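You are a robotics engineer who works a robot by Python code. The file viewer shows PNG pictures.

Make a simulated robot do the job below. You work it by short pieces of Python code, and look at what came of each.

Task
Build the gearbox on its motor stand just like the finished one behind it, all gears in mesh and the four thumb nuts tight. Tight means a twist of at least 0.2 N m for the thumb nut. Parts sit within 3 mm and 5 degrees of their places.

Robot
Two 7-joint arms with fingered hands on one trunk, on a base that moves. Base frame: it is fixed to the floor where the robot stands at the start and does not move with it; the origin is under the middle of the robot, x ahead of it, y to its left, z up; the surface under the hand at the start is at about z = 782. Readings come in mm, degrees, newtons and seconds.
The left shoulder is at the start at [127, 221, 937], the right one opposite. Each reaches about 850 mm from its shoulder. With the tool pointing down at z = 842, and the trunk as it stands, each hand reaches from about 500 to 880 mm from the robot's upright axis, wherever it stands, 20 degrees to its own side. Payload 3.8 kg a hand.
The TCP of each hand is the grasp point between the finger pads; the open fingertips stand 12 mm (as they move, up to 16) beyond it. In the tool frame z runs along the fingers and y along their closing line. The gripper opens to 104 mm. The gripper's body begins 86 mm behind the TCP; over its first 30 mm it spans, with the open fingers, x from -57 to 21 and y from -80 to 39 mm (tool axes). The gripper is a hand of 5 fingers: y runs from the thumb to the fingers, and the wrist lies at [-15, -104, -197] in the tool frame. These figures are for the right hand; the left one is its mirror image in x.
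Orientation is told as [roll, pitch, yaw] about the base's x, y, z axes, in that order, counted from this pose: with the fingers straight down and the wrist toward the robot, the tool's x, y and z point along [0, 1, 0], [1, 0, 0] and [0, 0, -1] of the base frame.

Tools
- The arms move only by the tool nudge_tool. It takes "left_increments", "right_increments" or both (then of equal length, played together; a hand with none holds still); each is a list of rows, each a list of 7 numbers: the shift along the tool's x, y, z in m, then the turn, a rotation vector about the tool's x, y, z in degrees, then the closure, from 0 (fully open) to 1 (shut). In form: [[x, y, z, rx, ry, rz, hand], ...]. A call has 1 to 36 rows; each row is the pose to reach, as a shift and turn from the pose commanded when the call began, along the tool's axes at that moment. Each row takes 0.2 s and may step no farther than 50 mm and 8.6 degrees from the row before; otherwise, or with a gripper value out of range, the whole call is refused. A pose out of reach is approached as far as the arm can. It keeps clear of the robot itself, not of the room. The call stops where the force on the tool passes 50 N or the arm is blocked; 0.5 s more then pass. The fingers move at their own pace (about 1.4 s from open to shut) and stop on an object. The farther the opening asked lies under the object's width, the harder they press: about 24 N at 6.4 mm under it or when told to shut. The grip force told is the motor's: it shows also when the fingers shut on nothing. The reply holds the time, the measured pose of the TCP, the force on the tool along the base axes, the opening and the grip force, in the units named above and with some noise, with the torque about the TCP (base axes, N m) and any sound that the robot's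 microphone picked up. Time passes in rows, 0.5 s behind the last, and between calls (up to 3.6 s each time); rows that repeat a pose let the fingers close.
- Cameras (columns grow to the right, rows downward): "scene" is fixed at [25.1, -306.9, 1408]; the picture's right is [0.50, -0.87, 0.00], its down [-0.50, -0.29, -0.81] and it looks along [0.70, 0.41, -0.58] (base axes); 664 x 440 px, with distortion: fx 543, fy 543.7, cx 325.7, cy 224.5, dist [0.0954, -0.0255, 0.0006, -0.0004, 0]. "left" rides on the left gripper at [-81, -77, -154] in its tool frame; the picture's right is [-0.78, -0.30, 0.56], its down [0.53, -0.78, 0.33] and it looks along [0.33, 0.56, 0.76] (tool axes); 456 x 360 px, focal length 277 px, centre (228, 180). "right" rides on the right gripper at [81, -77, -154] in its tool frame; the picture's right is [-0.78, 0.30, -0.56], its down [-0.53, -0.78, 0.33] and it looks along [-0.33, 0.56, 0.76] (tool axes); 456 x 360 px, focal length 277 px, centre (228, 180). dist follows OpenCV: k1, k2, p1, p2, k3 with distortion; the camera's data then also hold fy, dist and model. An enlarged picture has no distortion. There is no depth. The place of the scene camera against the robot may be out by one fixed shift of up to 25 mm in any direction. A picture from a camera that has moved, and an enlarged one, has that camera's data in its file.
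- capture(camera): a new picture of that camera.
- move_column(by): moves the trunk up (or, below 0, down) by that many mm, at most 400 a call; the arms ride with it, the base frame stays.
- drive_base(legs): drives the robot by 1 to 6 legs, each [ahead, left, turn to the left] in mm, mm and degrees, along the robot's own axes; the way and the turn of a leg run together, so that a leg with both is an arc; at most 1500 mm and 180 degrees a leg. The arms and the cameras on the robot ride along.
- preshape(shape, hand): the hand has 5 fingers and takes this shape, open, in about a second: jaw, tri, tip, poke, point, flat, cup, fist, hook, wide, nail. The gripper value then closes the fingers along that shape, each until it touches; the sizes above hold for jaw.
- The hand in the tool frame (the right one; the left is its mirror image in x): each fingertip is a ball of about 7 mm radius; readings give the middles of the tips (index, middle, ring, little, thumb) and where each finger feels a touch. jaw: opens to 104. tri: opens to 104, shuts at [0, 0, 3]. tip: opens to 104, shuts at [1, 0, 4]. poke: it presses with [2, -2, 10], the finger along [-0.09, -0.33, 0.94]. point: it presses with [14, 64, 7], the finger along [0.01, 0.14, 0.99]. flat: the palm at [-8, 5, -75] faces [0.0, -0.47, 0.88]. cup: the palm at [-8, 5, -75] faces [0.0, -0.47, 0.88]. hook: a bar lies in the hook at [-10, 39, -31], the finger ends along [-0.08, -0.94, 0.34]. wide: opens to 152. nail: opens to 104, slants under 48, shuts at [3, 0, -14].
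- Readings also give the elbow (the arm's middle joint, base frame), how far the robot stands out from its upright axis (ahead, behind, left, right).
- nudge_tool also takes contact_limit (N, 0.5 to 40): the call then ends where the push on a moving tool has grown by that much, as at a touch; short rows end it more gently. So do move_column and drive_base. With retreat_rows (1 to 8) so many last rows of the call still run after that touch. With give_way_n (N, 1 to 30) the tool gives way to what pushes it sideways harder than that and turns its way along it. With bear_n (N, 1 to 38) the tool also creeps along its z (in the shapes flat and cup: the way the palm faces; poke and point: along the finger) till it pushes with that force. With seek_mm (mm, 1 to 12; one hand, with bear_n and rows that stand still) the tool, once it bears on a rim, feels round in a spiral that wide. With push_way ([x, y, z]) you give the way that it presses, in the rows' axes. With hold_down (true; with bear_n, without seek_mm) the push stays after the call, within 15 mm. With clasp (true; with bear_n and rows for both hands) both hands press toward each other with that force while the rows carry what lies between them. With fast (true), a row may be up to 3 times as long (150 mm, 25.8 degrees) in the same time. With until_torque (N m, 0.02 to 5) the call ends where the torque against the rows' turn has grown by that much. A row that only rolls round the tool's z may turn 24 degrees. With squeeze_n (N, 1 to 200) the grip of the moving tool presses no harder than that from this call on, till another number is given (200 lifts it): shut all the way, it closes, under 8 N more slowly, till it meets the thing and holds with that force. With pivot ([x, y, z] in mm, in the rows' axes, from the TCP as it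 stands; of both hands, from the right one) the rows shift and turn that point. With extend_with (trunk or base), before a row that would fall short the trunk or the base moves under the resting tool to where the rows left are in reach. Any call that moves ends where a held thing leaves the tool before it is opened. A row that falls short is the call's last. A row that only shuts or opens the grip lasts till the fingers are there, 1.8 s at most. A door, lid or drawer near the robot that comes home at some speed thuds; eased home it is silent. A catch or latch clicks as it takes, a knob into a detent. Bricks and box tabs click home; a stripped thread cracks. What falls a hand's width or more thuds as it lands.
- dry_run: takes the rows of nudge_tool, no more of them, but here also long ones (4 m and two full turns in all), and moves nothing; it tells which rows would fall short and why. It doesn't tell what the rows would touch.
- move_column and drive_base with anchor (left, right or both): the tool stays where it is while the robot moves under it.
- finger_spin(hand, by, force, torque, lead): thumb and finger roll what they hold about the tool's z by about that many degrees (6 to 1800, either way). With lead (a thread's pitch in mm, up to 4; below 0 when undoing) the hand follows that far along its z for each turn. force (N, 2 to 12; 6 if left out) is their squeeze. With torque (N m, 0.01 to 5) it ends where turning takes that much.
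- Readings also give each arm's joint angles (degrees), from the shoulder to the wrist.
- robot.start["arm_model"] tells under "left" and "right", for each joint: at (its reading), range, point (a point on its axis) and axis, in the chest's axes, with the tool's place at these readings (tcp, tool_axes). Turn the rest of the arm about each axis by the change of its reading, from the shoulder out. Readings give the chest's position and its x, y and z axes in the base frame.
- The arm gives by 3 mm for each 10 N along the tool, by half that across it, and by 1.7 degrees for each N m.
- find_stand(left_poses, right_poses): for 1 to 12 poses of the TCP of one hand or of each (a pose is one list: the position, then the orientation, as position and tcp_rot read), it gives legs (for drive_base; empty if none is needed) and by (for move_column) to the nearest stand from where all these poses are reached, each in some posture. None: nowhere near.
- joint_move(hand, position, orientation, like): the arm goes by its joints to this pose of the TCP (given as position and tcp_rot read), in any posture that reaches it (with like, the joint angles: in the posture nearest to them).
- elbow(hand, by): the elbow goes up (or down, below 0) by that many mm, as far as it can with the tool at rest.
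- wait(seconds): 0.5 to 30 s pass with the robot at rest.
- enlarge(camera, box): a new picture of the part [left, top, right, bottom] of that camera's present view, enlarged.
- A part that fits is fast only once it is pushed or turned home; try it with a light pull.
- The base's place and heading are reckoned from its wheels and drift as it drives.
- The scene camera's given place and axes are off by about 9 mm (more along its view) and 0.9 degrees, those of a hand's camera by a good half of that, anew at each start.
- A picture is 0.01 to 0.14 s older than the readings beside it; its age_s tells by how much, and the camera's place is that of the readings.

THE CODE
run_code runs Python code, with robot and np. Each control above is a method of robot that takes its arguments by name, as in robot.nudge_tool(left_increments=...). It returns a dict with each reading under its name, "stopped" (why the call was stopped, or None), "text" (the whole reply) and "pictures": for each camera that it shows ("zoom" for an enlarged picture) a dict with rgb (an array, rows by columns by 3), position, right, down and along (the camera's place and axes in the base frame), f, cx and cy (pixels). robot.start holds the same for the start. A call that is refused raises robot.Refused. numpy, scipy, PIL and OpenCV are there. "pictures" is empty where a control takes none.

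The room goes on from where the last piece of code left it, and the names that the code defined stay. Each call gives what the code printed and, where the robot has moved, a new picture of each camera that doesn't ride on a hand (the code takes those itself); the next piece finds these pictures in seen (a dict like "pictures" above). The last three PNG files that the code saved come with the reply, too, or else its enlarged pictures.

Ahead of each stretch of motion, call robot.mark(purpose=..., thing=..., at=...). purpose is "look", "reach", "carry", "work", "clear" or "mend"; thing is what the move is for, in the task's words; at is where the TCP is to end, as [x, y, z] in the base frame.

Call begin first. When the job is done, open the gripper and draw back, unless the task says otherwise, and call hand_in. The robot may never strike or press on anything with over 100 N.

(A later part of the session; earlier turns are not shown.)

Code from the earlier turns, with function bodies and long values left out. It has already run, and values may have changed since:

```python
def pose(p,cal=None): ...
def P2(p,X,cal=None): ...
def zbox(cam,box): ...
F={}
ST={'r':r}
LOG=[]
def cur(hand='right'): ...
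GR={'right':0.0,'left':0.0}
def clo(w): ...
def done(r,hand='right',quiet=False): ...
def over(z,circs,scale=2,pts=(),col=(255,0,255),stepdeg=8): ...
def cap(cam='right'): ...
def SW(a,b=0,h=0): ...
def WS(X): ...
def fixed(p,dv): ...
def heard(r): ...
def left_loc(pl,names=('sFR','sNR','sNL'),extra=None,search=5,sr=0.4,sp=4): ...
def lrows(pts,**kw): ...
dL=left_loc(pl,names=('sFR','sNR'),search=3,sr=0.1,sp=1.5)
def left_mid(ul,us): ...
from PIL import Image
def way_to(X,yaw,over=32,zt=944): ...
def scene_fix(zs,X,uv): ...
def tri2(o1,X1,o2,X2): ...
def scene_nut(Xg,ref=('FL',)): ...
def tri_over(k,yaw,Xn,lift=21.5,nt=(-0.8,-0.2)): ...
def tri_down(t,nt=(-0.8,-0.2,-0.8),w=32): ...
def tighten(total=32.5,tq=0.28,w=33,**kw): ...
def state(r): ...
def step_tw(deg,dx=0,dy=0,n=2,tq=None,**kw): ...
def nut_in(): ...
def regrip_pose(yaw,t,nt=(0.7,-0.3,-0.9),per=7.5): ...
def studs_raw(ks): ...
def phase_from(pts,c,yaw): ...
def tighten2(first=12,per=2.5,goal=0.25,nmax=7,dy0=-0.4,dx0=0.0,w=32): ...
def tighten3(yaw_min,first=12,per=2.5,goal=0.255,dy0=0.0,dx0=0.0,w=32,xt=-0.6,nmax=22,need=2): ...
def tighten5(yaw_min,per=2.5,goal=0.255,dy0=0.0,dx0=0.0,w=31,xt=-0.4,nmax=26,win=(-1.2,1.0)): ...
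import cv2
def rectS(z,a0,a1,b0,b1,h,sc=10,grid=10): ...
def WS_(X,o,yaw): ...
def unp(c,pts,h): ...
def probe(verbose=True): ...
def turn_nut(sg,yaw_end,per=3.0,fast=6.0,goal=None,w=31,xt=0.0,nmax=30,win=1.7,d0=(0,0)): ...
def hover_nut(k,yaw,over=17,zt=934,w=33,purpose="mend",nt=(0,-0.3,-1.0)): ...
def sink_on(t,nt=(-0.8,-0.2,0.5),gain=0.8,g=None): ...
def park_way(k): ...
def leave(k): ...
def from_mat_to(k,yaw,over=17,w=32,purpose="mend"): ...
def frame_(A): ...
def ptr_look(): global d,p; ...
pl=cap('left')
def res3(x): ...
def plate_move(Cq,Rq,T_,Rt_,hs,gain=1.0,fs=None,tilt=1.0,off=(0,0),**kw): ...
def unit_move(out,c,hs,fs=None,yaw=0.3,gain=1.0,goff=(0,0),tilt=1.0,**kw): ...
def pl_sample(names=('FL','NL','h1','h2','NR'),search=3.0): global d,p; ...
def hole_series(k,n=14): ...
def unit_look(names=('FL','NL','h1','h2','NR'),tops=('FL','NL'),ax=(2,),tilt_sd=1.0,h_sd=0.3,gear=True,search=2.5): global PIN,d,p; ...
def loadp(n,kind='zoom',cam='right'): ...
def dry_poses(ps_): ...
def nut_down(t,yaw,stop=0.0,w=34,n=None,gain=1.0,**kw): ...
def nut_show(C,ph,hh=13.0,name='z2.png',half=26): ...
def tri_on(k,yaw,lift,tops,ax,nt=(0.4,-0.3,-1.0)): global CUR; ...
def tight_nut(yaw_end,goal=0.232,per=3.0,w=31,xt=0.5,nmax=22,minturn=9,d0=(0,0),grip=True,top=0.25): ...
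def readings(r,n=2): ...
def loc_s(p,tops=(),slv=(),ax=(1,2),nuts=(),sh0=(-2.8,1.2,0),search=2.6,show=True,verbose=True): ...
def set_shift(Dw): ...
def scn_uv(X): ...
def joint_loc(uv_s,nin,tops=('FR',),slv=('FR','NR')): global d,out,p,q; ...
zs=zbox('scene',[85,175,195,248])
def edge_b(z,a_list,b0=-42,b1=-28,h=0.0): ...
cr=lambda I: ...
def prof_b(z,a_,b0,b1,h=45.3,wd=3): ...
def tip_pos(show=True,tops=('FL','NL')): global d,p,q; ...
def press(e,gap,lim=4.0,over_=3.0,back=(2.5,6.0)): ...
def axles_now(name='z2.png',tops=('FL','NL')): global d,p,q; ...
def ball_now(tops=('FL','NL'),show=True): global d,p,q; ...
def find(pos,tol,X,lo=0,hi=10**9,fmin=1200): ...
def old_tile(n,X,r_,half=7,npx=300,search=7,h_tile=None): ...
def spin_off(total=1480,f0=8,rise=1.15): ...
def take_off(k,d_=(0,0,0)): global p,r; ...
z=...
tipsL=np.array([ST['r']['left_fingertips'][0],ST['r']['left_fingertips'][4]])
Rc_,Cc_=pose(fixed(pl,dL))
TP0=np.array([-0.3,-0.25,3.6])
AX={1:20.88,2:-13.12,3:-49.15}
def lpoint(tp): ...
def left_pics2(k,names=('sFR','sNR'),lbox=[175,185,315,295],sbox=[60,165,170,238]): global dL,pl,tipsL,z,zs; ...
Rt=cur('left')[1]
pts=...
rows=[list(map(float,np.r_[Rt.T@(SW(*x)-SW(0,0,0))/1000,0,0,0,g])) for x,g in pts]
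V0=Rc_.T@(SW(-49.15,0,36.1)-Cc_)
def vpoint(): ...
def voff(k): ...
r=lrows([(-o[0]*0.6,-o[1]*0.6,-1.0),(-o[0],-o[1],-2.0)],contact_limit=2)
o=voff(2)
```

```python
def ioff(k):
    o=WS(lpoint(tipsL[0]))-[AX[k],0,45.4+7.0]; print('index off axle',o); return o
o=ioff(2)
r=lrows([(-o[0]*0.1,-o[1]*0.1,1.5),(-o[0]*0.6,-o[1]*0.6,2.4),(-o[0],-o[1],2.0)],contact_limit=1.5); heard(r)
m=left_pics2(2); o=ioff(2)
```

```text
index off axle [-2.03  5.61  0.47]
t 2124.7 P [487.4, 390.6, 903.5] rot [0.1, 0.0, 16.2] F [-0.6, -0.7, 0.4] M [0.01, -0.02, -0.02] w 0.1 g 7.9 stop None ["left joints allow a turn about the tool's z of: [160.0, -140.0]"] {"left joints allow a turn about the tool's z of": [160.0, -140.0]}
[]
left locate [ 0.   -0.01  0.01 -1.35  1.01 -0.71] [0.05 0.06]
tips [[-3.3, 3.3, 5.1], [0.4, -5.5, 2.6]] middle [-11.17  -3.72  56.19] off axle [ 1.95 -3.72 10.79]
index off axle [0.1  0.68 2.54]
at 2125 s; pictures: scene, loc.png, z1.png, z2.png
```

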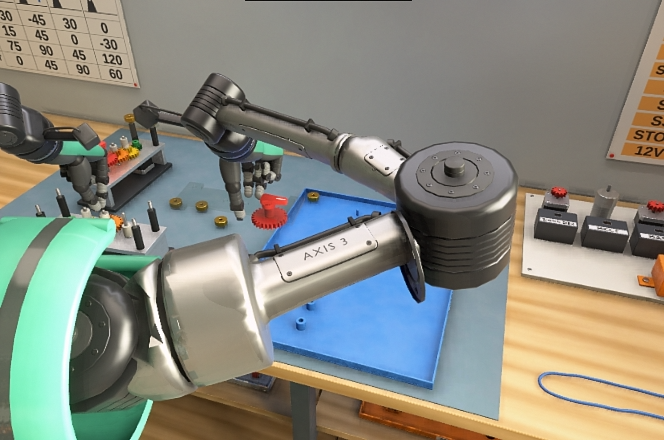

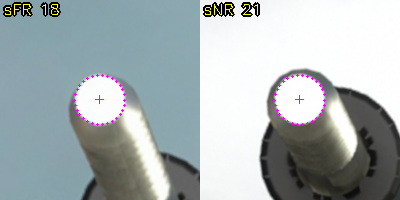

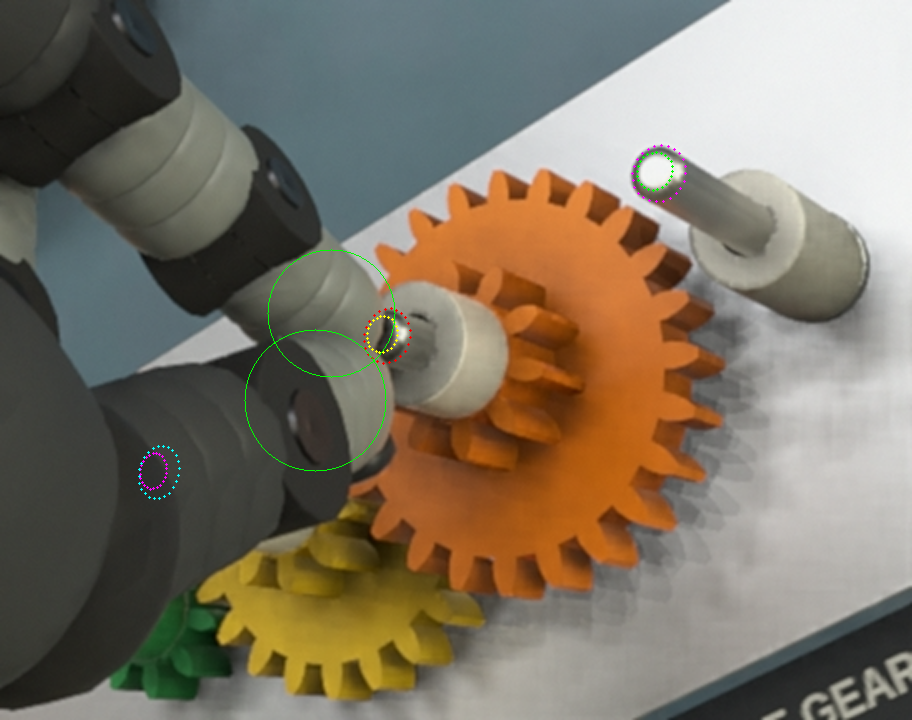

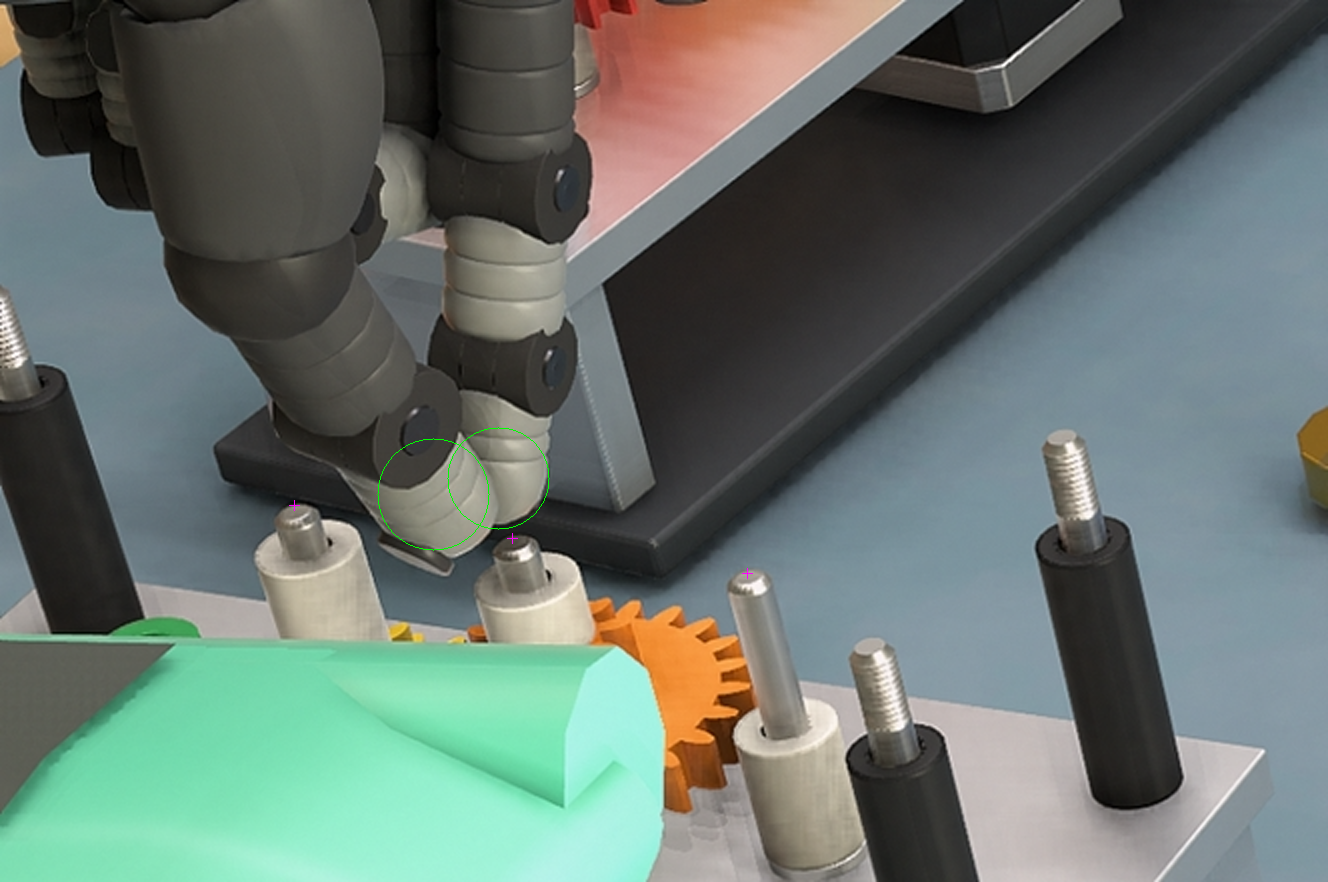

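```python
zs_=[-1.0,-1.8]+list(-1.8-0.35*np.arange(1,18))
r=lrows([(0,-0.5 if i else -0.3,z_) for i,z_ in enumerate(zs_)],contact_limit=2.0); heard(r); print(r['left_fingertips'][0], r['left_fingertips'][4], r.get('left_touch'))
m=left_pics2(2); o=ioff(2)
```

```text
t 2128.4 P [487.9, 390.3, 898.4] rot [0.1, 0.0, 16.2] F [0.0, -1.0, 0.0] M [0.04, -0.02, -0.01] w 0.1 g 7.8 stop stopped in row 16 (left hand): the force on the tool changed by as much as was asked; the commanded pose now lies on the row's line, as far along as the tool got ["left joints allow a turn about the tool's z of: [160.0, -140.0]", 'heard: pop', "stopped in row 16 (left hand): the force on the tool changed by as much as was asked; the commanded pose now lies on the row's line, as far along as the tool got"] {"left joints allow a turn about the tool's z of": [160.0, -140.0]}
['heard: pop', 'stopped in row 16 (left hand): the force on the tool changed by as much as was asked; the ']
[-1.3, 2.0, 4.0] [1.9, -7.0, 3.0] None
left locate [ 0.01  0.01  0.03  0.21  0.25 -0.11] [0.07 0.07]
tips [[-1.3, 2.0, 4.0], [1.9, -7.0, 3.0]] middle [-9.67 -5.45 51.37] off axle [ 3.45 -5.45  5.97]
index off axle [ 1.86 -0.95 -1.54]
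at 2128 s; pictures: scene, loc.png, z1.png, z2.png
```

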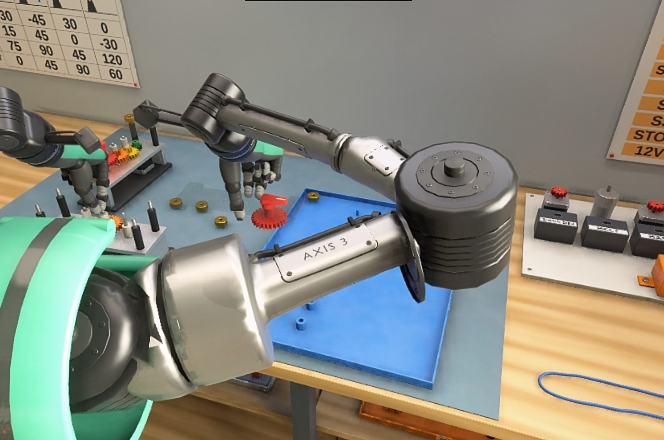

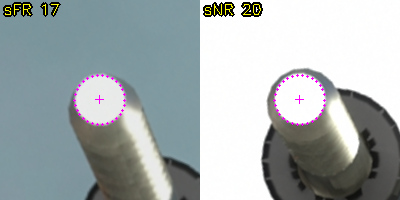

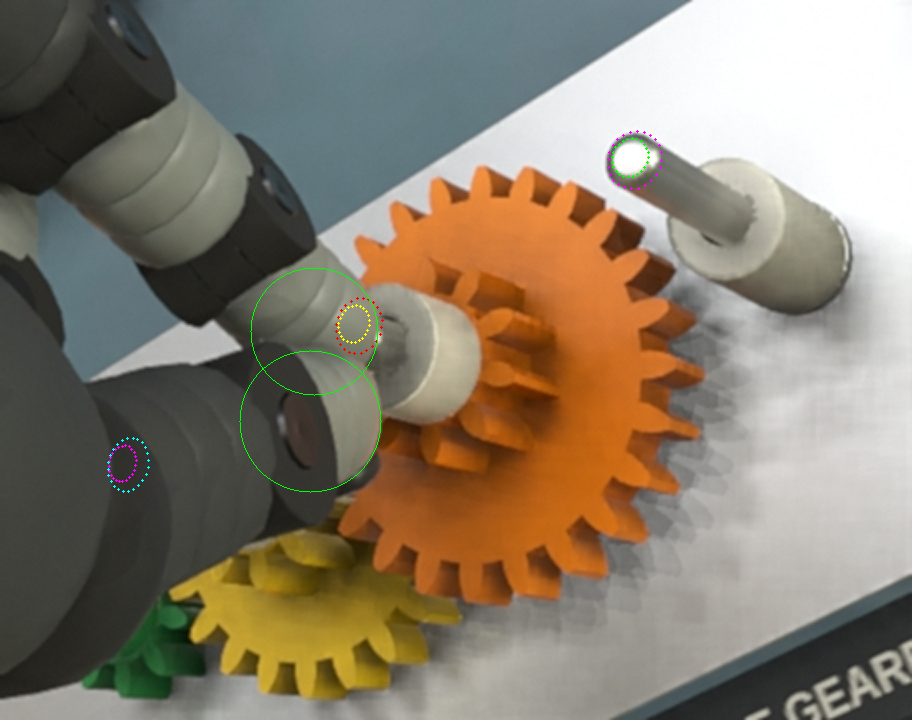

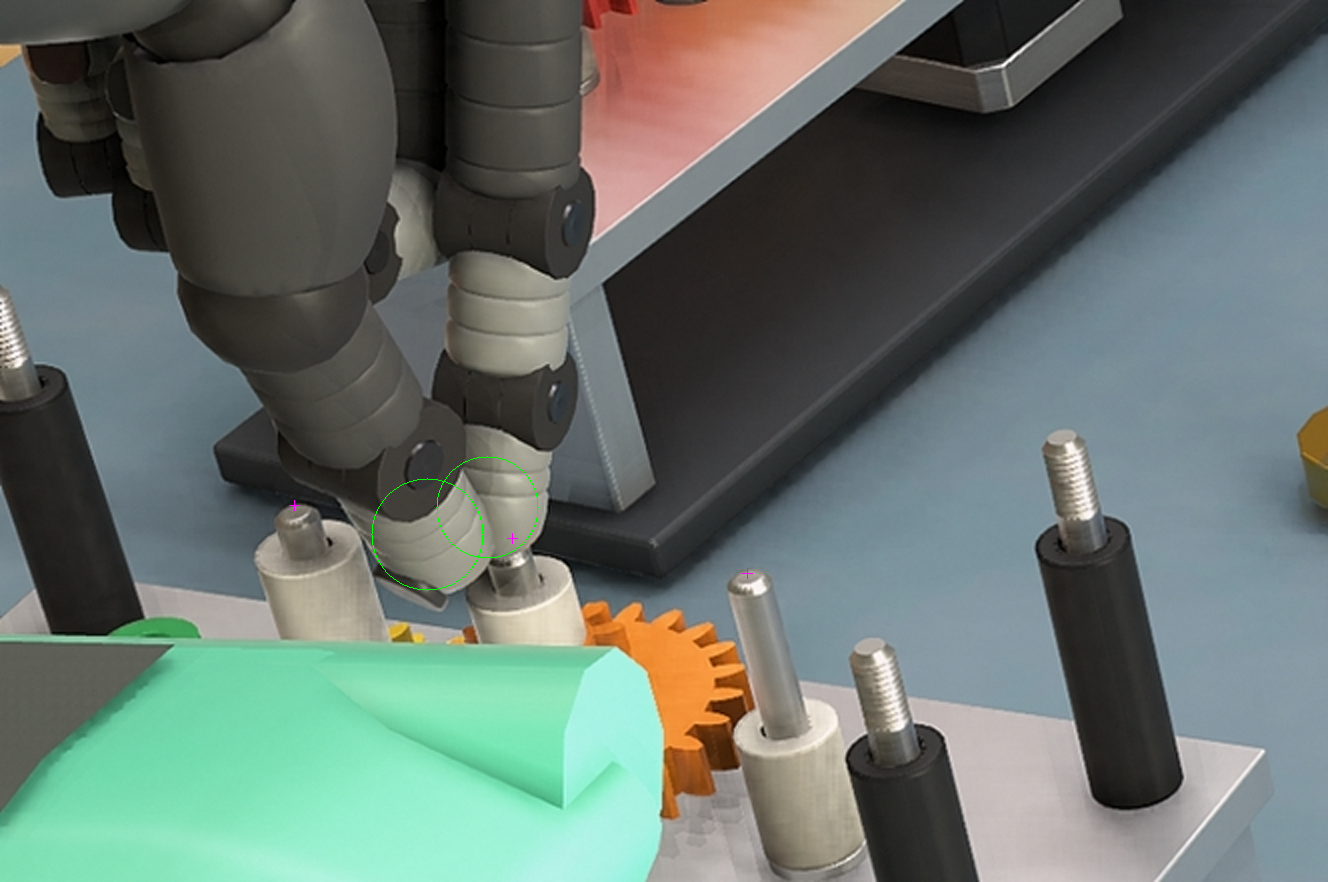

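```python
for i in list(range(529,548))+list(range(105,112)):
    l=LOG[i]; P=np.array(l['right_position'])
    print(i,l['clock'],l['right_shape'],np.round(WS(P),1),l['right_tcp_rot'],'F',l['right_force'],l.get('right_mean force'),'tip',l['right_fingertips'][0],'touch',(l.get('right_touch') or [None])[0],[x[:40] for x in l['text'].split('\n') if 'heard' in x or 'stopped' in x])
```

```text
529 1704.6 tip [-86.6 -28.5  61. ] [0.1, -0.1, 158.5] F [0.5, -1.2, 0.0] None tip [-0.4, 17.0, 5.3] touch [1.2, 13.2, 3.9] []
530 1706.7 tip [-87.3 -28.6  59.5] [0.1, -0.1, 158.5] F [-0.2, -0.1, 2.8] [0.54, -0.68, 0.58] tip [-0.4, 17.0, 5.3] touch [0.7, 13.0, 4.1] []
531 1768.5 tip [-87.8 -28.5  56.1] [0.1, -0.1, 158.5] F [-0.4, 0.3, 0.0] None tip [-0.2, 21.9, 4.7] touch None ['heard: pop, pop']
532 1779.4 tip [-28.5 -65.1  88.9] [-0.3, -0.3, 15.9] F [-0.2, -0.4, 0.4] None tip [-0.1, 21.5, 3.7] touch None []
533 1781.0 point [-28.6 -65.2  89. ] [-0.4, -0.3, 16.0] F [0.0, 0.3, 0.0] None tip [13.8, 63.3, 0.3] touch None []
534 1794.4 point [-29.9 -66.7  57.5] [-0.4, -0.3, 16.0] F [0.1, -0.2, 0.5] None tip [14.3, 61.5, 0.9] touch None []
535 1800.1 point [-28.3 -65.2  55.9] [-0.4, -0.3, 16.0] F [-0.1, 0.4, 0.4] None tip [14.3, 61.5, 0.9] touch None []
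536 1806.2 point [-28.2 -66.4  50.2] [-0.2, -0.5, 16.0] F [-0.6, 0.1, 1.5] None tip [14.2, 62.3, 0.9] touch [14.5, 62.6, 6.8] ['stopped in row 14 (right hand): the forc']
537 1810.1 point [-27.9 -65.7  48.9] [-0.1, -1.0, 16.0] F [0.2, 0.1, 5.7] [-0.71, -0.47, 4.41] tip [14.2, 62.3, 0.9] touch [13.7, 62.8, 6.4] []
538 1814.4 point [-28.5 -66.1  46.1] [0.3, -2.1, 16.1] F [-2.8, -2.0, 15.3] [-2.46, -1.04, 11.93] tip [12.6, 62.5, 0.1] touch [13.1, 63.7, 4.7] []
539 1818.8 point [-29.9 -64.5  57.5] [-0.1, -0.2, 15.9] F [-0.6, -0.7, 0.1] None tip [13.5, 62.8, -0.7] touch None []
540 1824.4 point [  6.9 -65.5  54.8] [-0.2, -0.1, 15.9] F [0.1, 0.2, 0.2] None tip [13.5, 62.8, -0.7] touch None []
541 1830.5 point [  4.4 -62.8  49. ] [-0.3, -0.4, 16.1] F [0.7, -1.1, 2.2] None tip [14.0, 62.9, 0.6] touch [13.6, 63.4, 5.3] ['stopped in row 14 (right hand): the forc']
542 1835.0 point [  3.6 -63.8  48.1] [0.1, -1.1, 16.1] F [-1.7, -0.5, 7.9] [-1.26, -0.54, 5.65] tip [14.0, 62.9, 0.6] touch [14.0, 62.5, 5.4] ['heard: pop']
543 1839.0 point [  4.  -63.7  47.7] [-0.1, -0.9, 16.1] F [-0.1, 0.8, 6.2] [-0.81, -0.04, 5.49] tip [14.0, 62.9, 0.6] touch [13.8, 63.3, 5.6] []
544 1843.2 point [  2.7 -64.5  71.1] [-0.3, -0.1, 15.9] F [-0.2, 0.2, 0.1] None tip [14.2, 61.6, -0.2] touch None []
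545 1846.2 point [-66.1   1.   92.2] [-0.2, -0.2, 16.1] F [-0.4, -0.3, -0.3] None tip [14.2, 62.5, 0.3] touch None []
546 1847.2 tip [-66.3   1.   91.7] [-0.2, -0.2, 16.1] F [-0.2, 0.2, -0.4] None tip [0.1, 56.9, 2.5] touch None []
547 1853.4 tip [-86.  -31.2  75.5] [-0.3, 0.2, -45.1] F [0.3, 0.1, 1.5] None tip [-0.2, 22.2, 4.3] touch None []
105 199.4 tip [-55.3  -0.6  47.6] [-0.3, -0.3, 14.1] F [-0.3, 0.4, -0.3] [0.0, -0.29, 0.08] tip [0.0, 9.9, 4.4] touch [1.2, 5.7, 4.2] []
106 201.8 tip [-54.6  -1.   79.9] [-0.4, -0.4, 14.0] F [0.7, -0.5, 0.2] None tip [1.5, 9.3, 4.5] touch [2.3, 5.7, 3.7] []
107 203.0 tip [-18.9   3.9  75.7] [-0.3, -0.3, 13.9] F [0.5, -0.3, -0.7] None tip [2.6, 12.1, 4.9] touch [2.1, 6.7, 5.7] []
108 205.3 tip [-19.    6.4  72. ] [-0.3, -0.4, 14.0] F [2.0, 0.1, 2.1] None tip [2.6, 12.1, 4.9] touch [2.1, 7.4, 5.0] ['stopped in row 8 (right hand): the force']
109 206.6 tip [-19.3   6.   70. ] [-0.4, -0.5, 14.0] F [0.9, 1.4, 5.5] [0.78, 0.79, 4.81] tip [2.6, 12.1, 4.9] touch [1.8, 6.4, 4.3] ['heard: snap']
110 208.3 tip [-57.5   4.2  74. ] [-0.4, -0.4, 13.9] F [0.4, 0.5, -0.2] None tip [2.6, 11.8, 4.1] touch [1.7, 7.7, 3.7] []
111 209.9 tip [-57.4   4.9  73.2] [-0.4, -0.3, 14.0] F [0.1, 0.0, 0.6] None tip [2.6, 11.8, 4.1] touch [2.3, 7.2, 3.6] ['heard: snap', 'stopped in row 6 (right hand): the force']
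at 2128 s; pictures: none, as the robot has not moved
```

```python
r=lrows([(0,0,1.5),(0,0,4),(0,1,8),(0,3,12),(0,4.5,14)]); heard(r)
r=robot.preshape(shape='nail',hand='left'); done(r,'left'); heard(r); GR['left']=0.0; print(r['left_fingertips'])
GR['left']=clo(17)
r=lrows([(0,0,0)]); heard(r); print(r['left_fingertips'])
m=left_pics2(2,lbox=[150,140,315,270],sbox=[60,160,170,233])
```

```text
t 2129.9 P [491.4, 391.3, 913.8] rot [0.1, 0.0, 16.2] F [0.3, -0.5, -0.6] M [0.01, 0.01, 0.01] w 0.1 g 8.0 stop None ["left joints allow a turn about the tool's z of: [150.0, -140.0]"] {"left joints allow a turn about the tool's z of": [150.0, -140.0]}
[]
t 2130.9 P [491.3, 391.3, 913.6] rot [0.1, 0.0, 16.2] F [-0.3, 0.3, 1.0] M [0.03, -0.01, -0.02] w 91.2 g 0.0 stop None [] {}
[]
[[-0.5, 57.3, 2.5], [8.3, -3.9, -47.5], [24.8, -7.2, -56.1], [35.4, -8.2, -62.2], [-0.9, -56.7, 2.2]]
t 2133.1 P [491.3, 391.2, 913.6] rot [0.1, 0.0, 16.2] F [0.3, -0.6, -0.2] M [0.02, 0.01, -0.03] w 17.4 g 0.1 stop None ["left joints allow a turn about the tool's z of: [150.0, -140.0]"] {'left_mean force': [0.14, 0.11, -0.06], "left joints allow a turn about the tool's z of": [150.0, -140.0]}
['right_mean force: [-0.13, 0.07, -0.81]']
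[[-3.0, 13.7, -14.0], [9.2, -3.6, -48.1], [24.8, -7.2, -56.1], [35.4, -8.2, -62.2], [-2.8, -17.7, -15.7]]
left locate [ 0.    0.01  0.04 -0.09  1.24  0.32] [0.09 0.09]
tips [[-3.0, 13.7, -14.0], [-2.8, -17.7, -15.7]] middle [-13.24  -1.06  84.27] off axle [-0.12 -1.06 38.87]
at 2133 s; pictures: scene, loc.png, z1.png, z2.png
```

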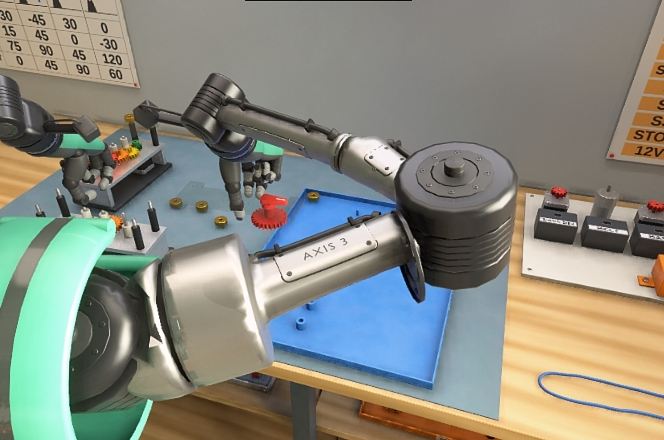

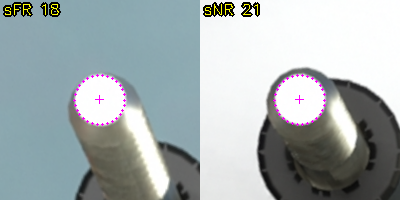

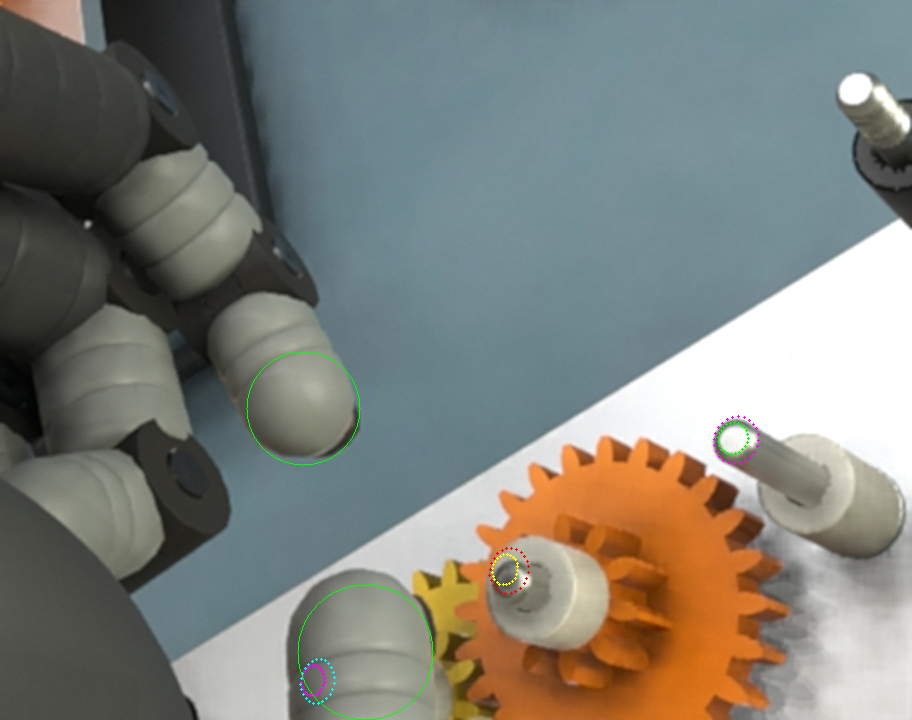

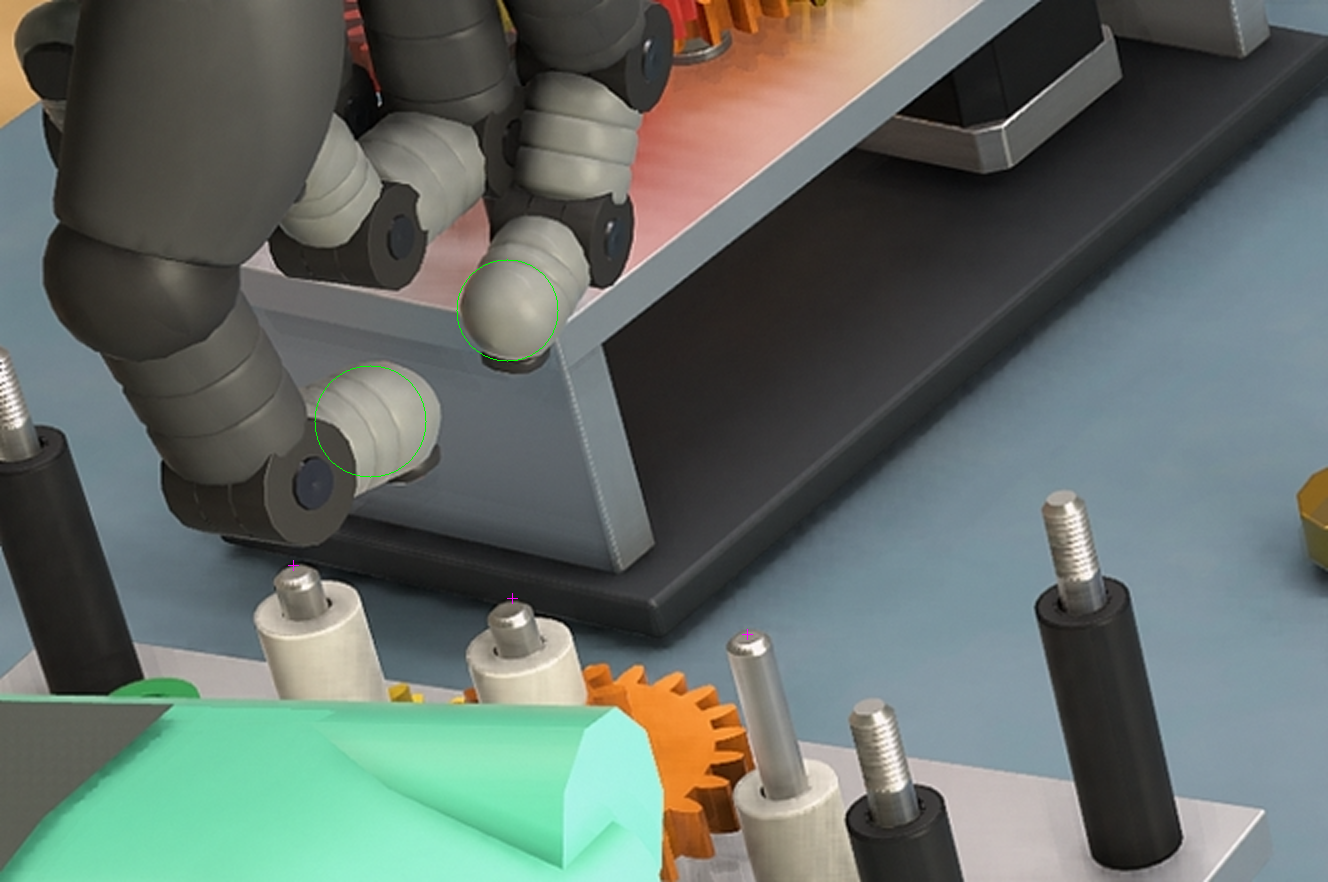

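```python
o=WS(lpoint((-0.3,-0.25,0)))-[AX[2],0,0]; print(o)
r=robot.preshape(shape='tip',hand='left'); done(r,'left'); heard(r); GR['left']=0.0
Rt=cur('left')[1]; dz=52.3-o[2]
pts=[((-o[0]*f,-o[1]*f,dz*g_),clo(w)) for f,g_,w in [(0.3,0.05,88),(0.6,0.12,73),(0.9,0.25,58),(1,0.4,44),(1,0.58,31),(1,0.76,21),(1,0.9,17),(1,1,17)]]
rows=[list(map(float,np.r_[Rt.T@(SW(*x)-SW(0,0,0))/1000,0,0,0,g])) for x,g in pts]
r=robot.nudge_tool(left_increments=rows); GR['left']=clo(17); done(r,'left'); heard(r)
m=left_pics2(2); print(WS(lpoint((-0.3,-0.25,0)))-[AX[2],0,0])
```

```text
[ 2.5   0.69 69.43]
t 2134.0 P [491.3, 391.3, 913.6] rot [0.1, 0.0, 16.2] F [-0.6, 1.3, 0.0] M [-0.01, 0.01, 0.02] w 96.4 g 0.0 stop None [] {}
[]
t 2136.2 P [491.6, 388.9, 895.9] rot [0.1, 0.0, 16.2] F [-1.2, -0.9, -0.4] M [-0.04, 0.03, -0.01] w 19.6 g 5.3 stop None ["left joints allow a turn about the tool's z of: [160.0, -140.0]"] {"left joints allow a turn about the tool's z of": [160.0, -140.0]}
[]
left locate [-0.01 -0.    0.03 -0.77  1.85  0.03] [0.05 0.06]
tips [[-1.2, 11.7, 2.6], [-1.0, -13.9, 1.4]] middle [-13.22  -1.09  50.23] off axle [-0.1  -1.09  4.83]
[ 0.69 -0.24 52.23]
at 2136 s; pictures: scene, loc.png, z1.png, z2.png
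```

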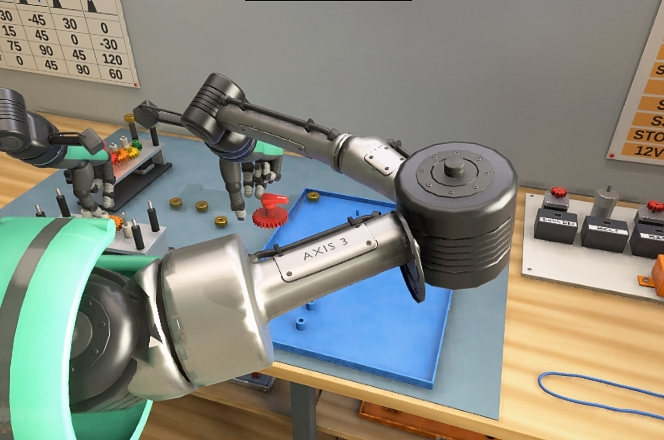

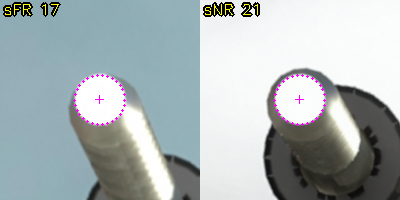

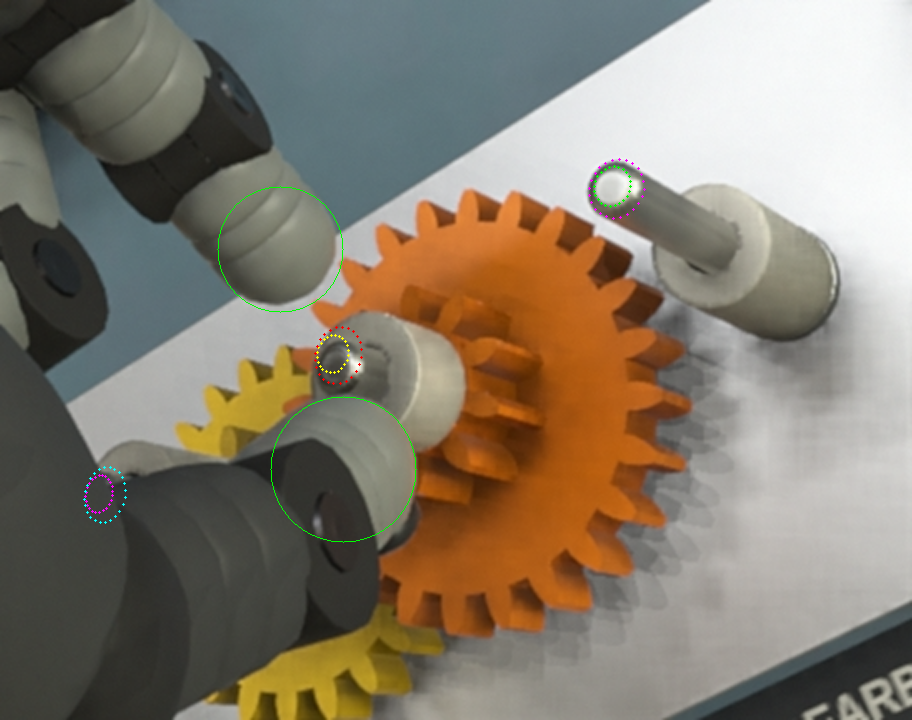

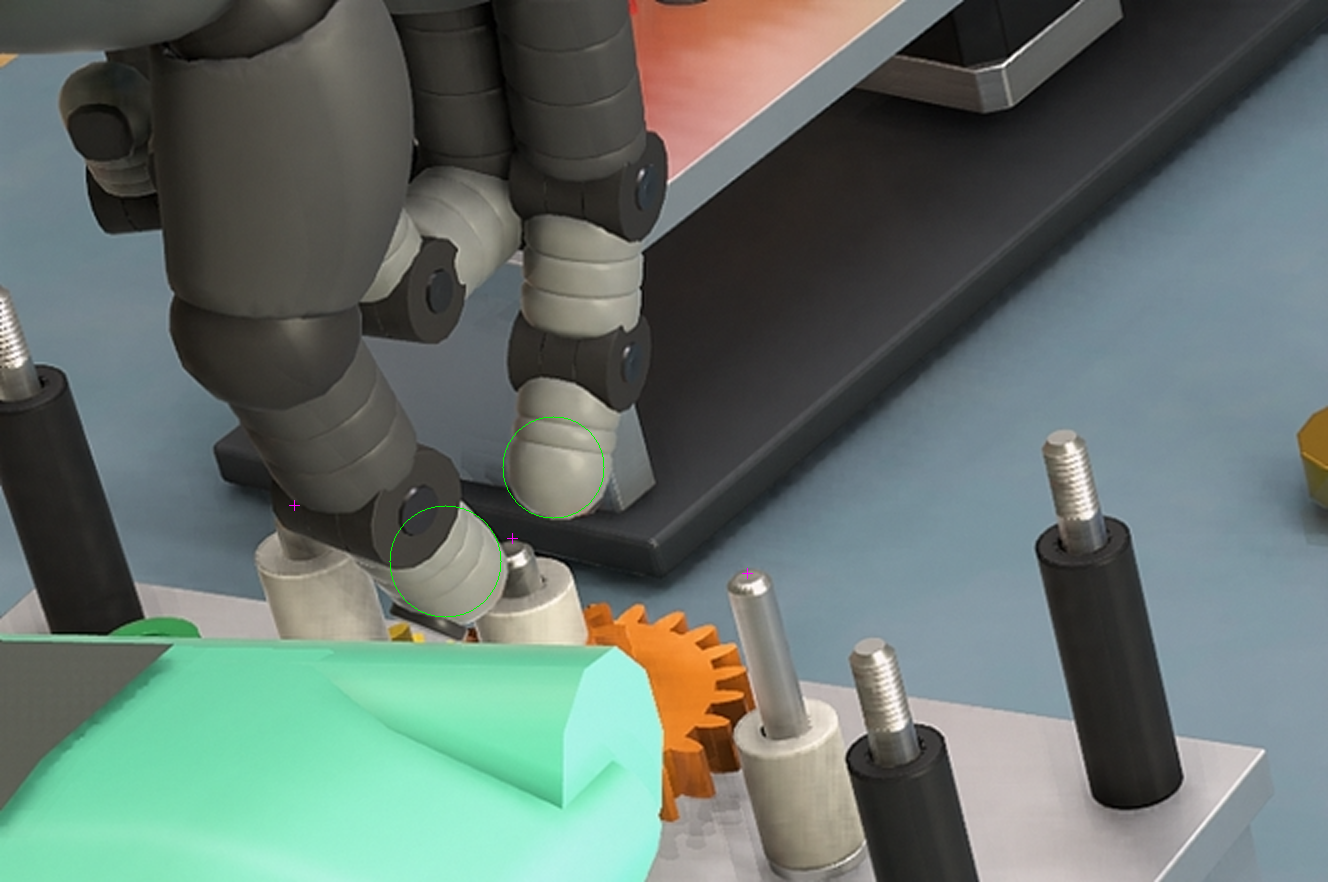

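```python
print(ST['r']['left_fingertips'])
r=robot.wait(seconds=0.5); done(r,'left'); heard(r); print(r['left_fingertips'],r.get('left_touch'))
m=left_pics2(2); print(WS(lpoint((-0.3,-0.25,0)))-[AX[2],0,0])
```

```text
[[-1.2, 11.7, 2.6], [9.6, -4.0, -49.3], [26.1, -7.0, -57.0], [35.8, -7.7, -62.8], [-1.0, -13.9, 1.4]]
t 2136.8 P [491.6, 389.0, 896.1] rot [0.1, 0.0, 16.2] F [-0.7, -0.3, 0.1] M [0.0, -0.01, -0.01] w 14.3 g 0.1 stop None [] {'left_mean force': [0.0, -0.27, -0.03]}
['right_mean force: [0.17, -0.36, -0.79]']
[[-0.7, 15.8, 4.4], [8.2, -4.4, -47.4], [24.5, -6.7, -55.1], [37.2, -8.1, -61.3], [-0.5, -16.2, 2.8]] None
left locate [-0.01 -0.    0.02 -0.7   1.82  0.12] [0.04 0.06]
tips [[-0.7, 15.8, 4.4], [-0.5, -16.2, 2.8]] middle [-12.64  -0.12  48.65] off axle [ 0.48 -0.12  3.25]
[ 0.78 -0.17 52.25]
at 2137 s; pictures: scene, loc.png, z1.png, z2.png
```

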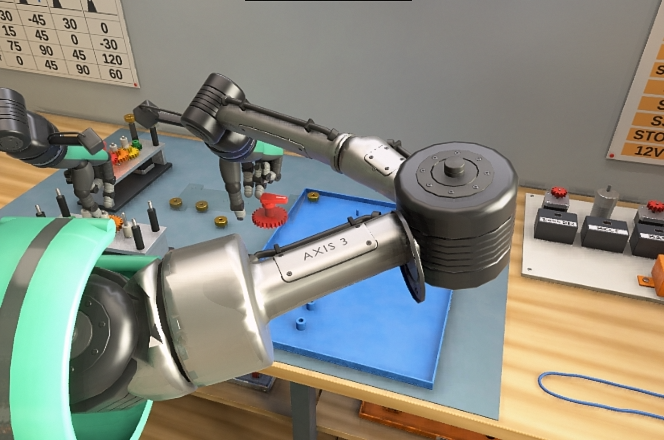

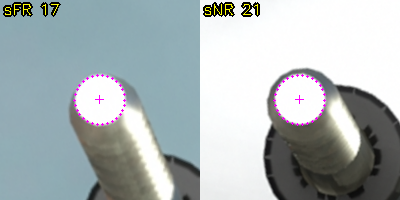

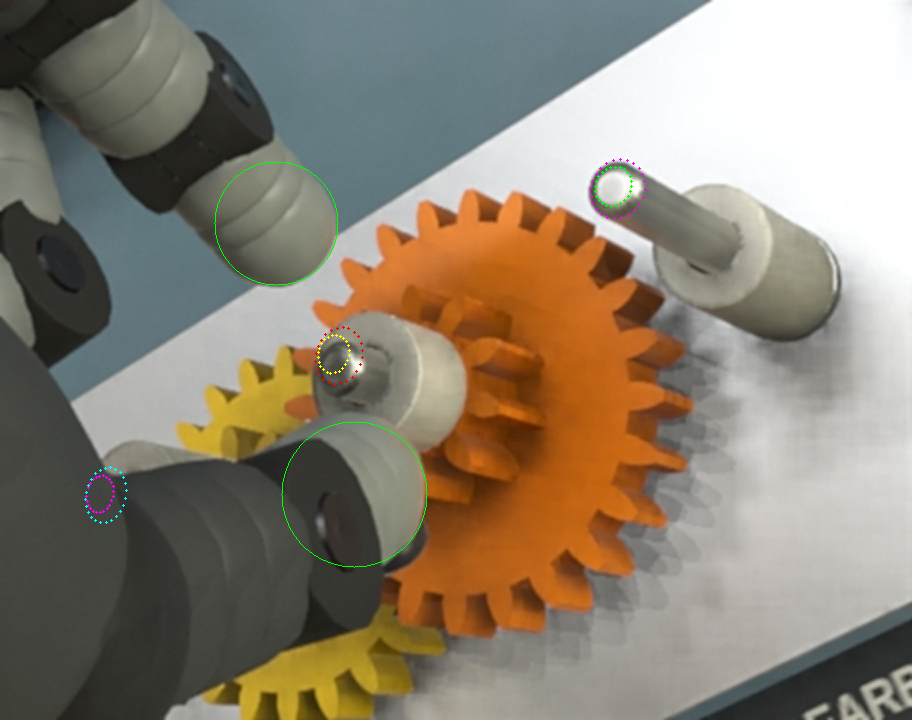

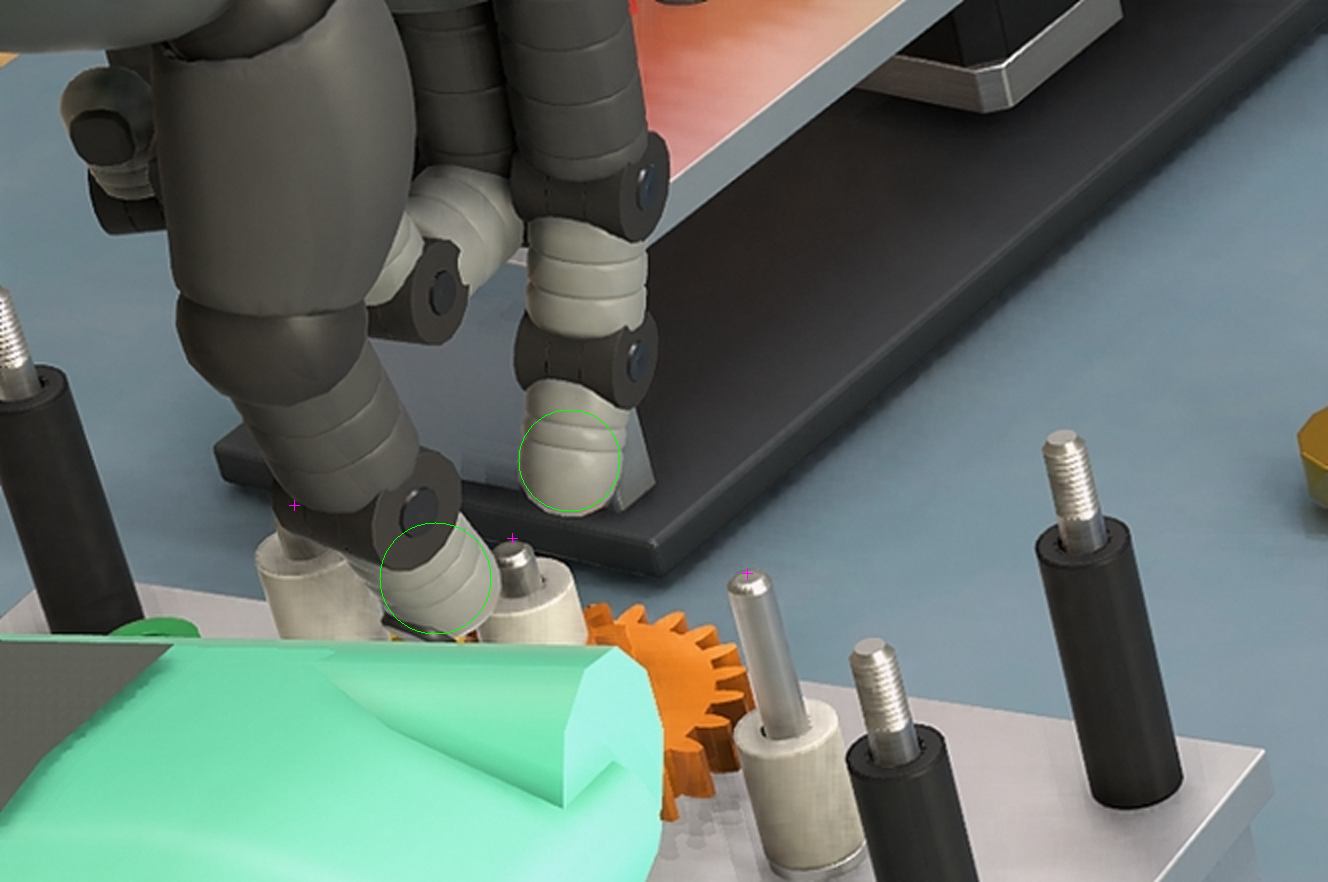

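```python
r=lrows([(-0.4,0.1,-0.7),(-0.7,0.15,-1.5)],contact_limit=2); heard(r)
m=left_pics2(2); print(WS(lpoint((-0.3,-0.25,0)))-[AX[2],0,0])
```

```text
t 2137.5 P [490.2, 388.2, 893.8] rot [0.1, 0.0, 16.2] F [-0.2, 0.1, -0.1] M [0.01, 0.0, -0.01] w 14.2 g 0.0 stop None ["left joints allow a turn about the tool's z of: [160.0, -140.0]"] {"left joints allow a turn about the tool's z of": [160.0, -140.0]}
[]
left locate [ 0.    0.01  0.02 -0.24  0.85 -0.47] [0.05 0.06]
tips [[-0.7, 15.8, 4.4], [-0.5, -16.2, 2.8]] middle [-13.76  -0.21  46.8 ] off axle [-0.64 -0.21  1.4 ]
[-0.35 -0.26 50.4 ]
at 2138 s; pictures: scene, loc.png, z1.png, z2.png
```

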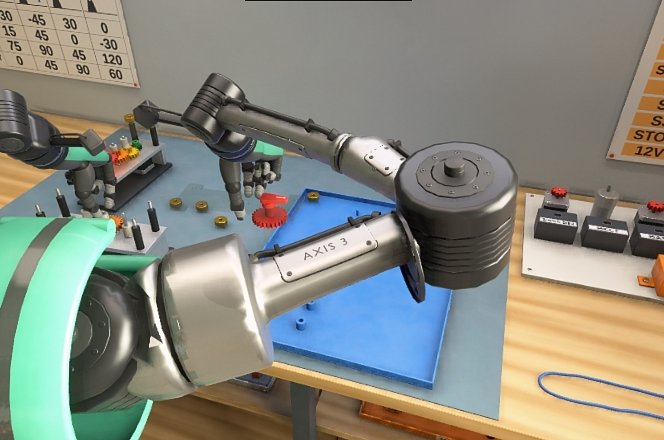

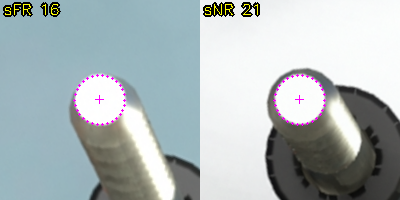

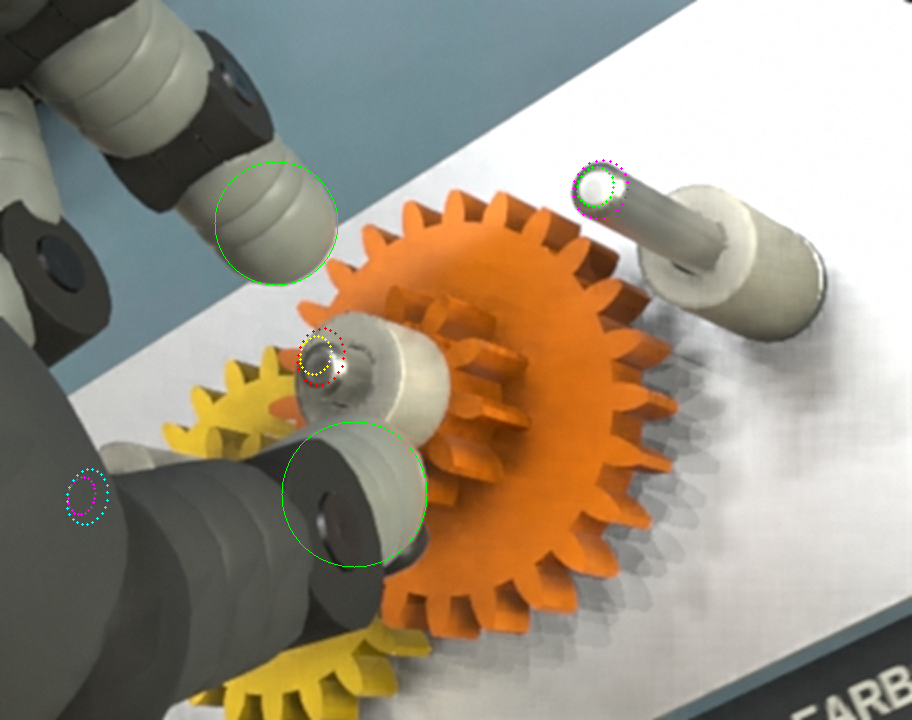

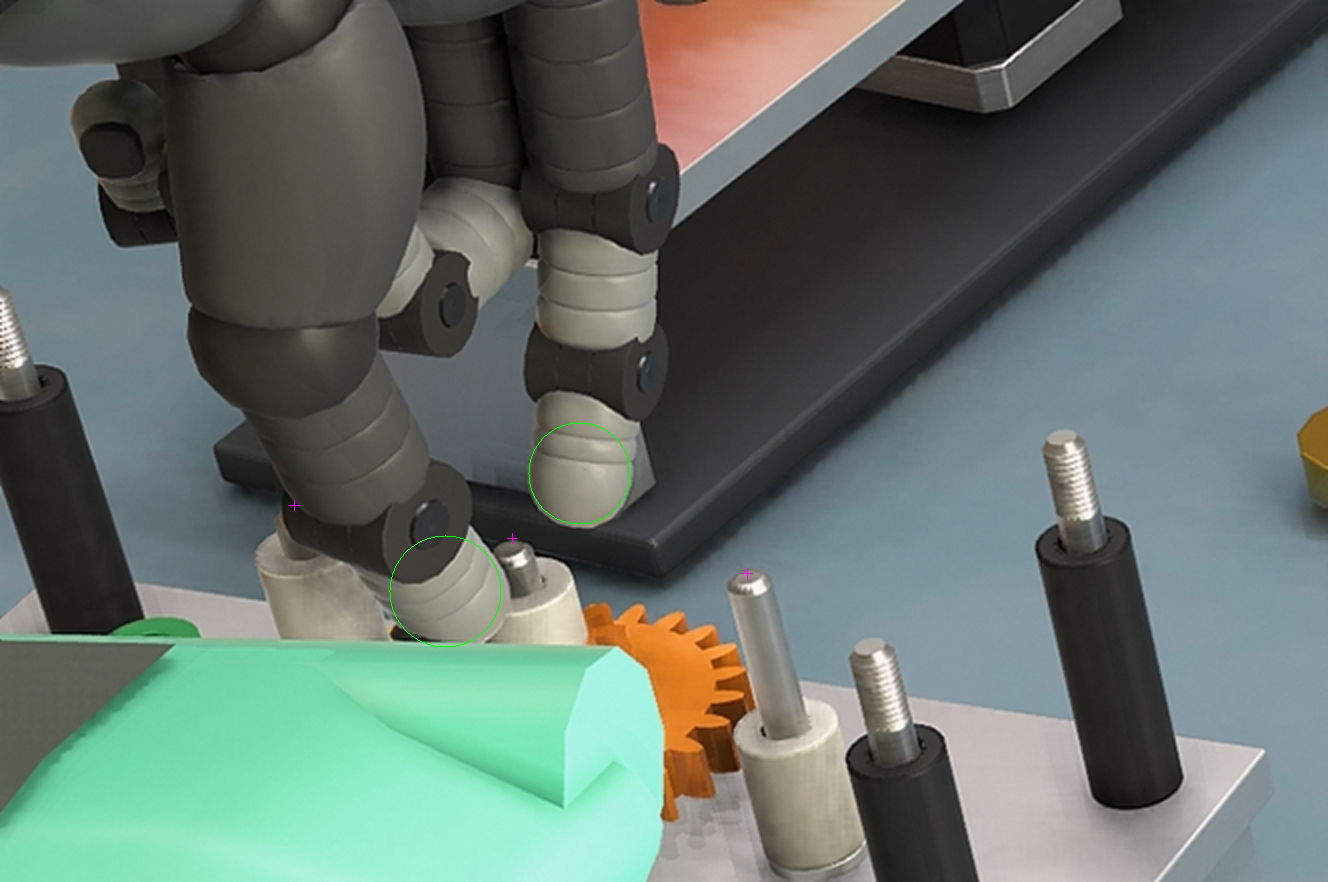

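```python
Rt=cur('left')[1]; d_=list(map(float,Rt.T@(SW(0.5,0.2,0)-SW(0,0,0))/1000))
r=robot.nudge_tool(left_increments=[d_+[0,0,0,GR['left']],d_+[0,0,0,1.0],d_+[0,0,0,1.0]],squeeze_n=4); GR['left']=1.0; done(r,'left'); heard(r)
print(r['left_fingertips'], r.get('left_touch'))
m=left_pics2(2); print(WS(lpoint((-0.3,-0.25,0)))-[AX[2],0,0])
```

```text
t 2139.1 P [492.0, 387.4, 896.3] rot [0.0, -0.1, 16.2] F [0.4, -0.5, 2.6] M [0.03, 0.01, 0.02] w 0.3 g 4.1 stop None ["left joints allow a turn about the tool's z of: [160.0, -140.0]", 'heard: snap'] {'left_mean force': [0.99, -0.5, 3.16], 'left_touch': [[0.4, 0.8, 6.6], None, None, None, [-0.6, -3.1, 6.6]], "left joints allow a turn about the tool's z of": [160.0, -140.0]}
['right_mean force: [-0.03, -0.31, -0.7]', 'heard: snap']
[[-2.1, 2.6, 3.8], [9.3, -3.8, -53.4], [25.0, -6.7, -60.3], [35.9, -7.3, -65.8], [0.0, -8.6, 3.1]] [[0.4, 0.8, 6.6], None, None, None, [-0.6, -3.1, 6.6]]
left locate [-0.01  0.01  0.03  0.17  1.54  0.32] [0.07 0.07]
tips [[-2.1, 2.6, 3.8], [0.0, -8.6, 3.1]] middle [-14.27  -2.27  48.92] off axle [-1.15 -2.27  3.52]
[-0.4   0.48 52.37]
at 2139 s; pictures: scene, loc.png, z1.png, z2.png
```

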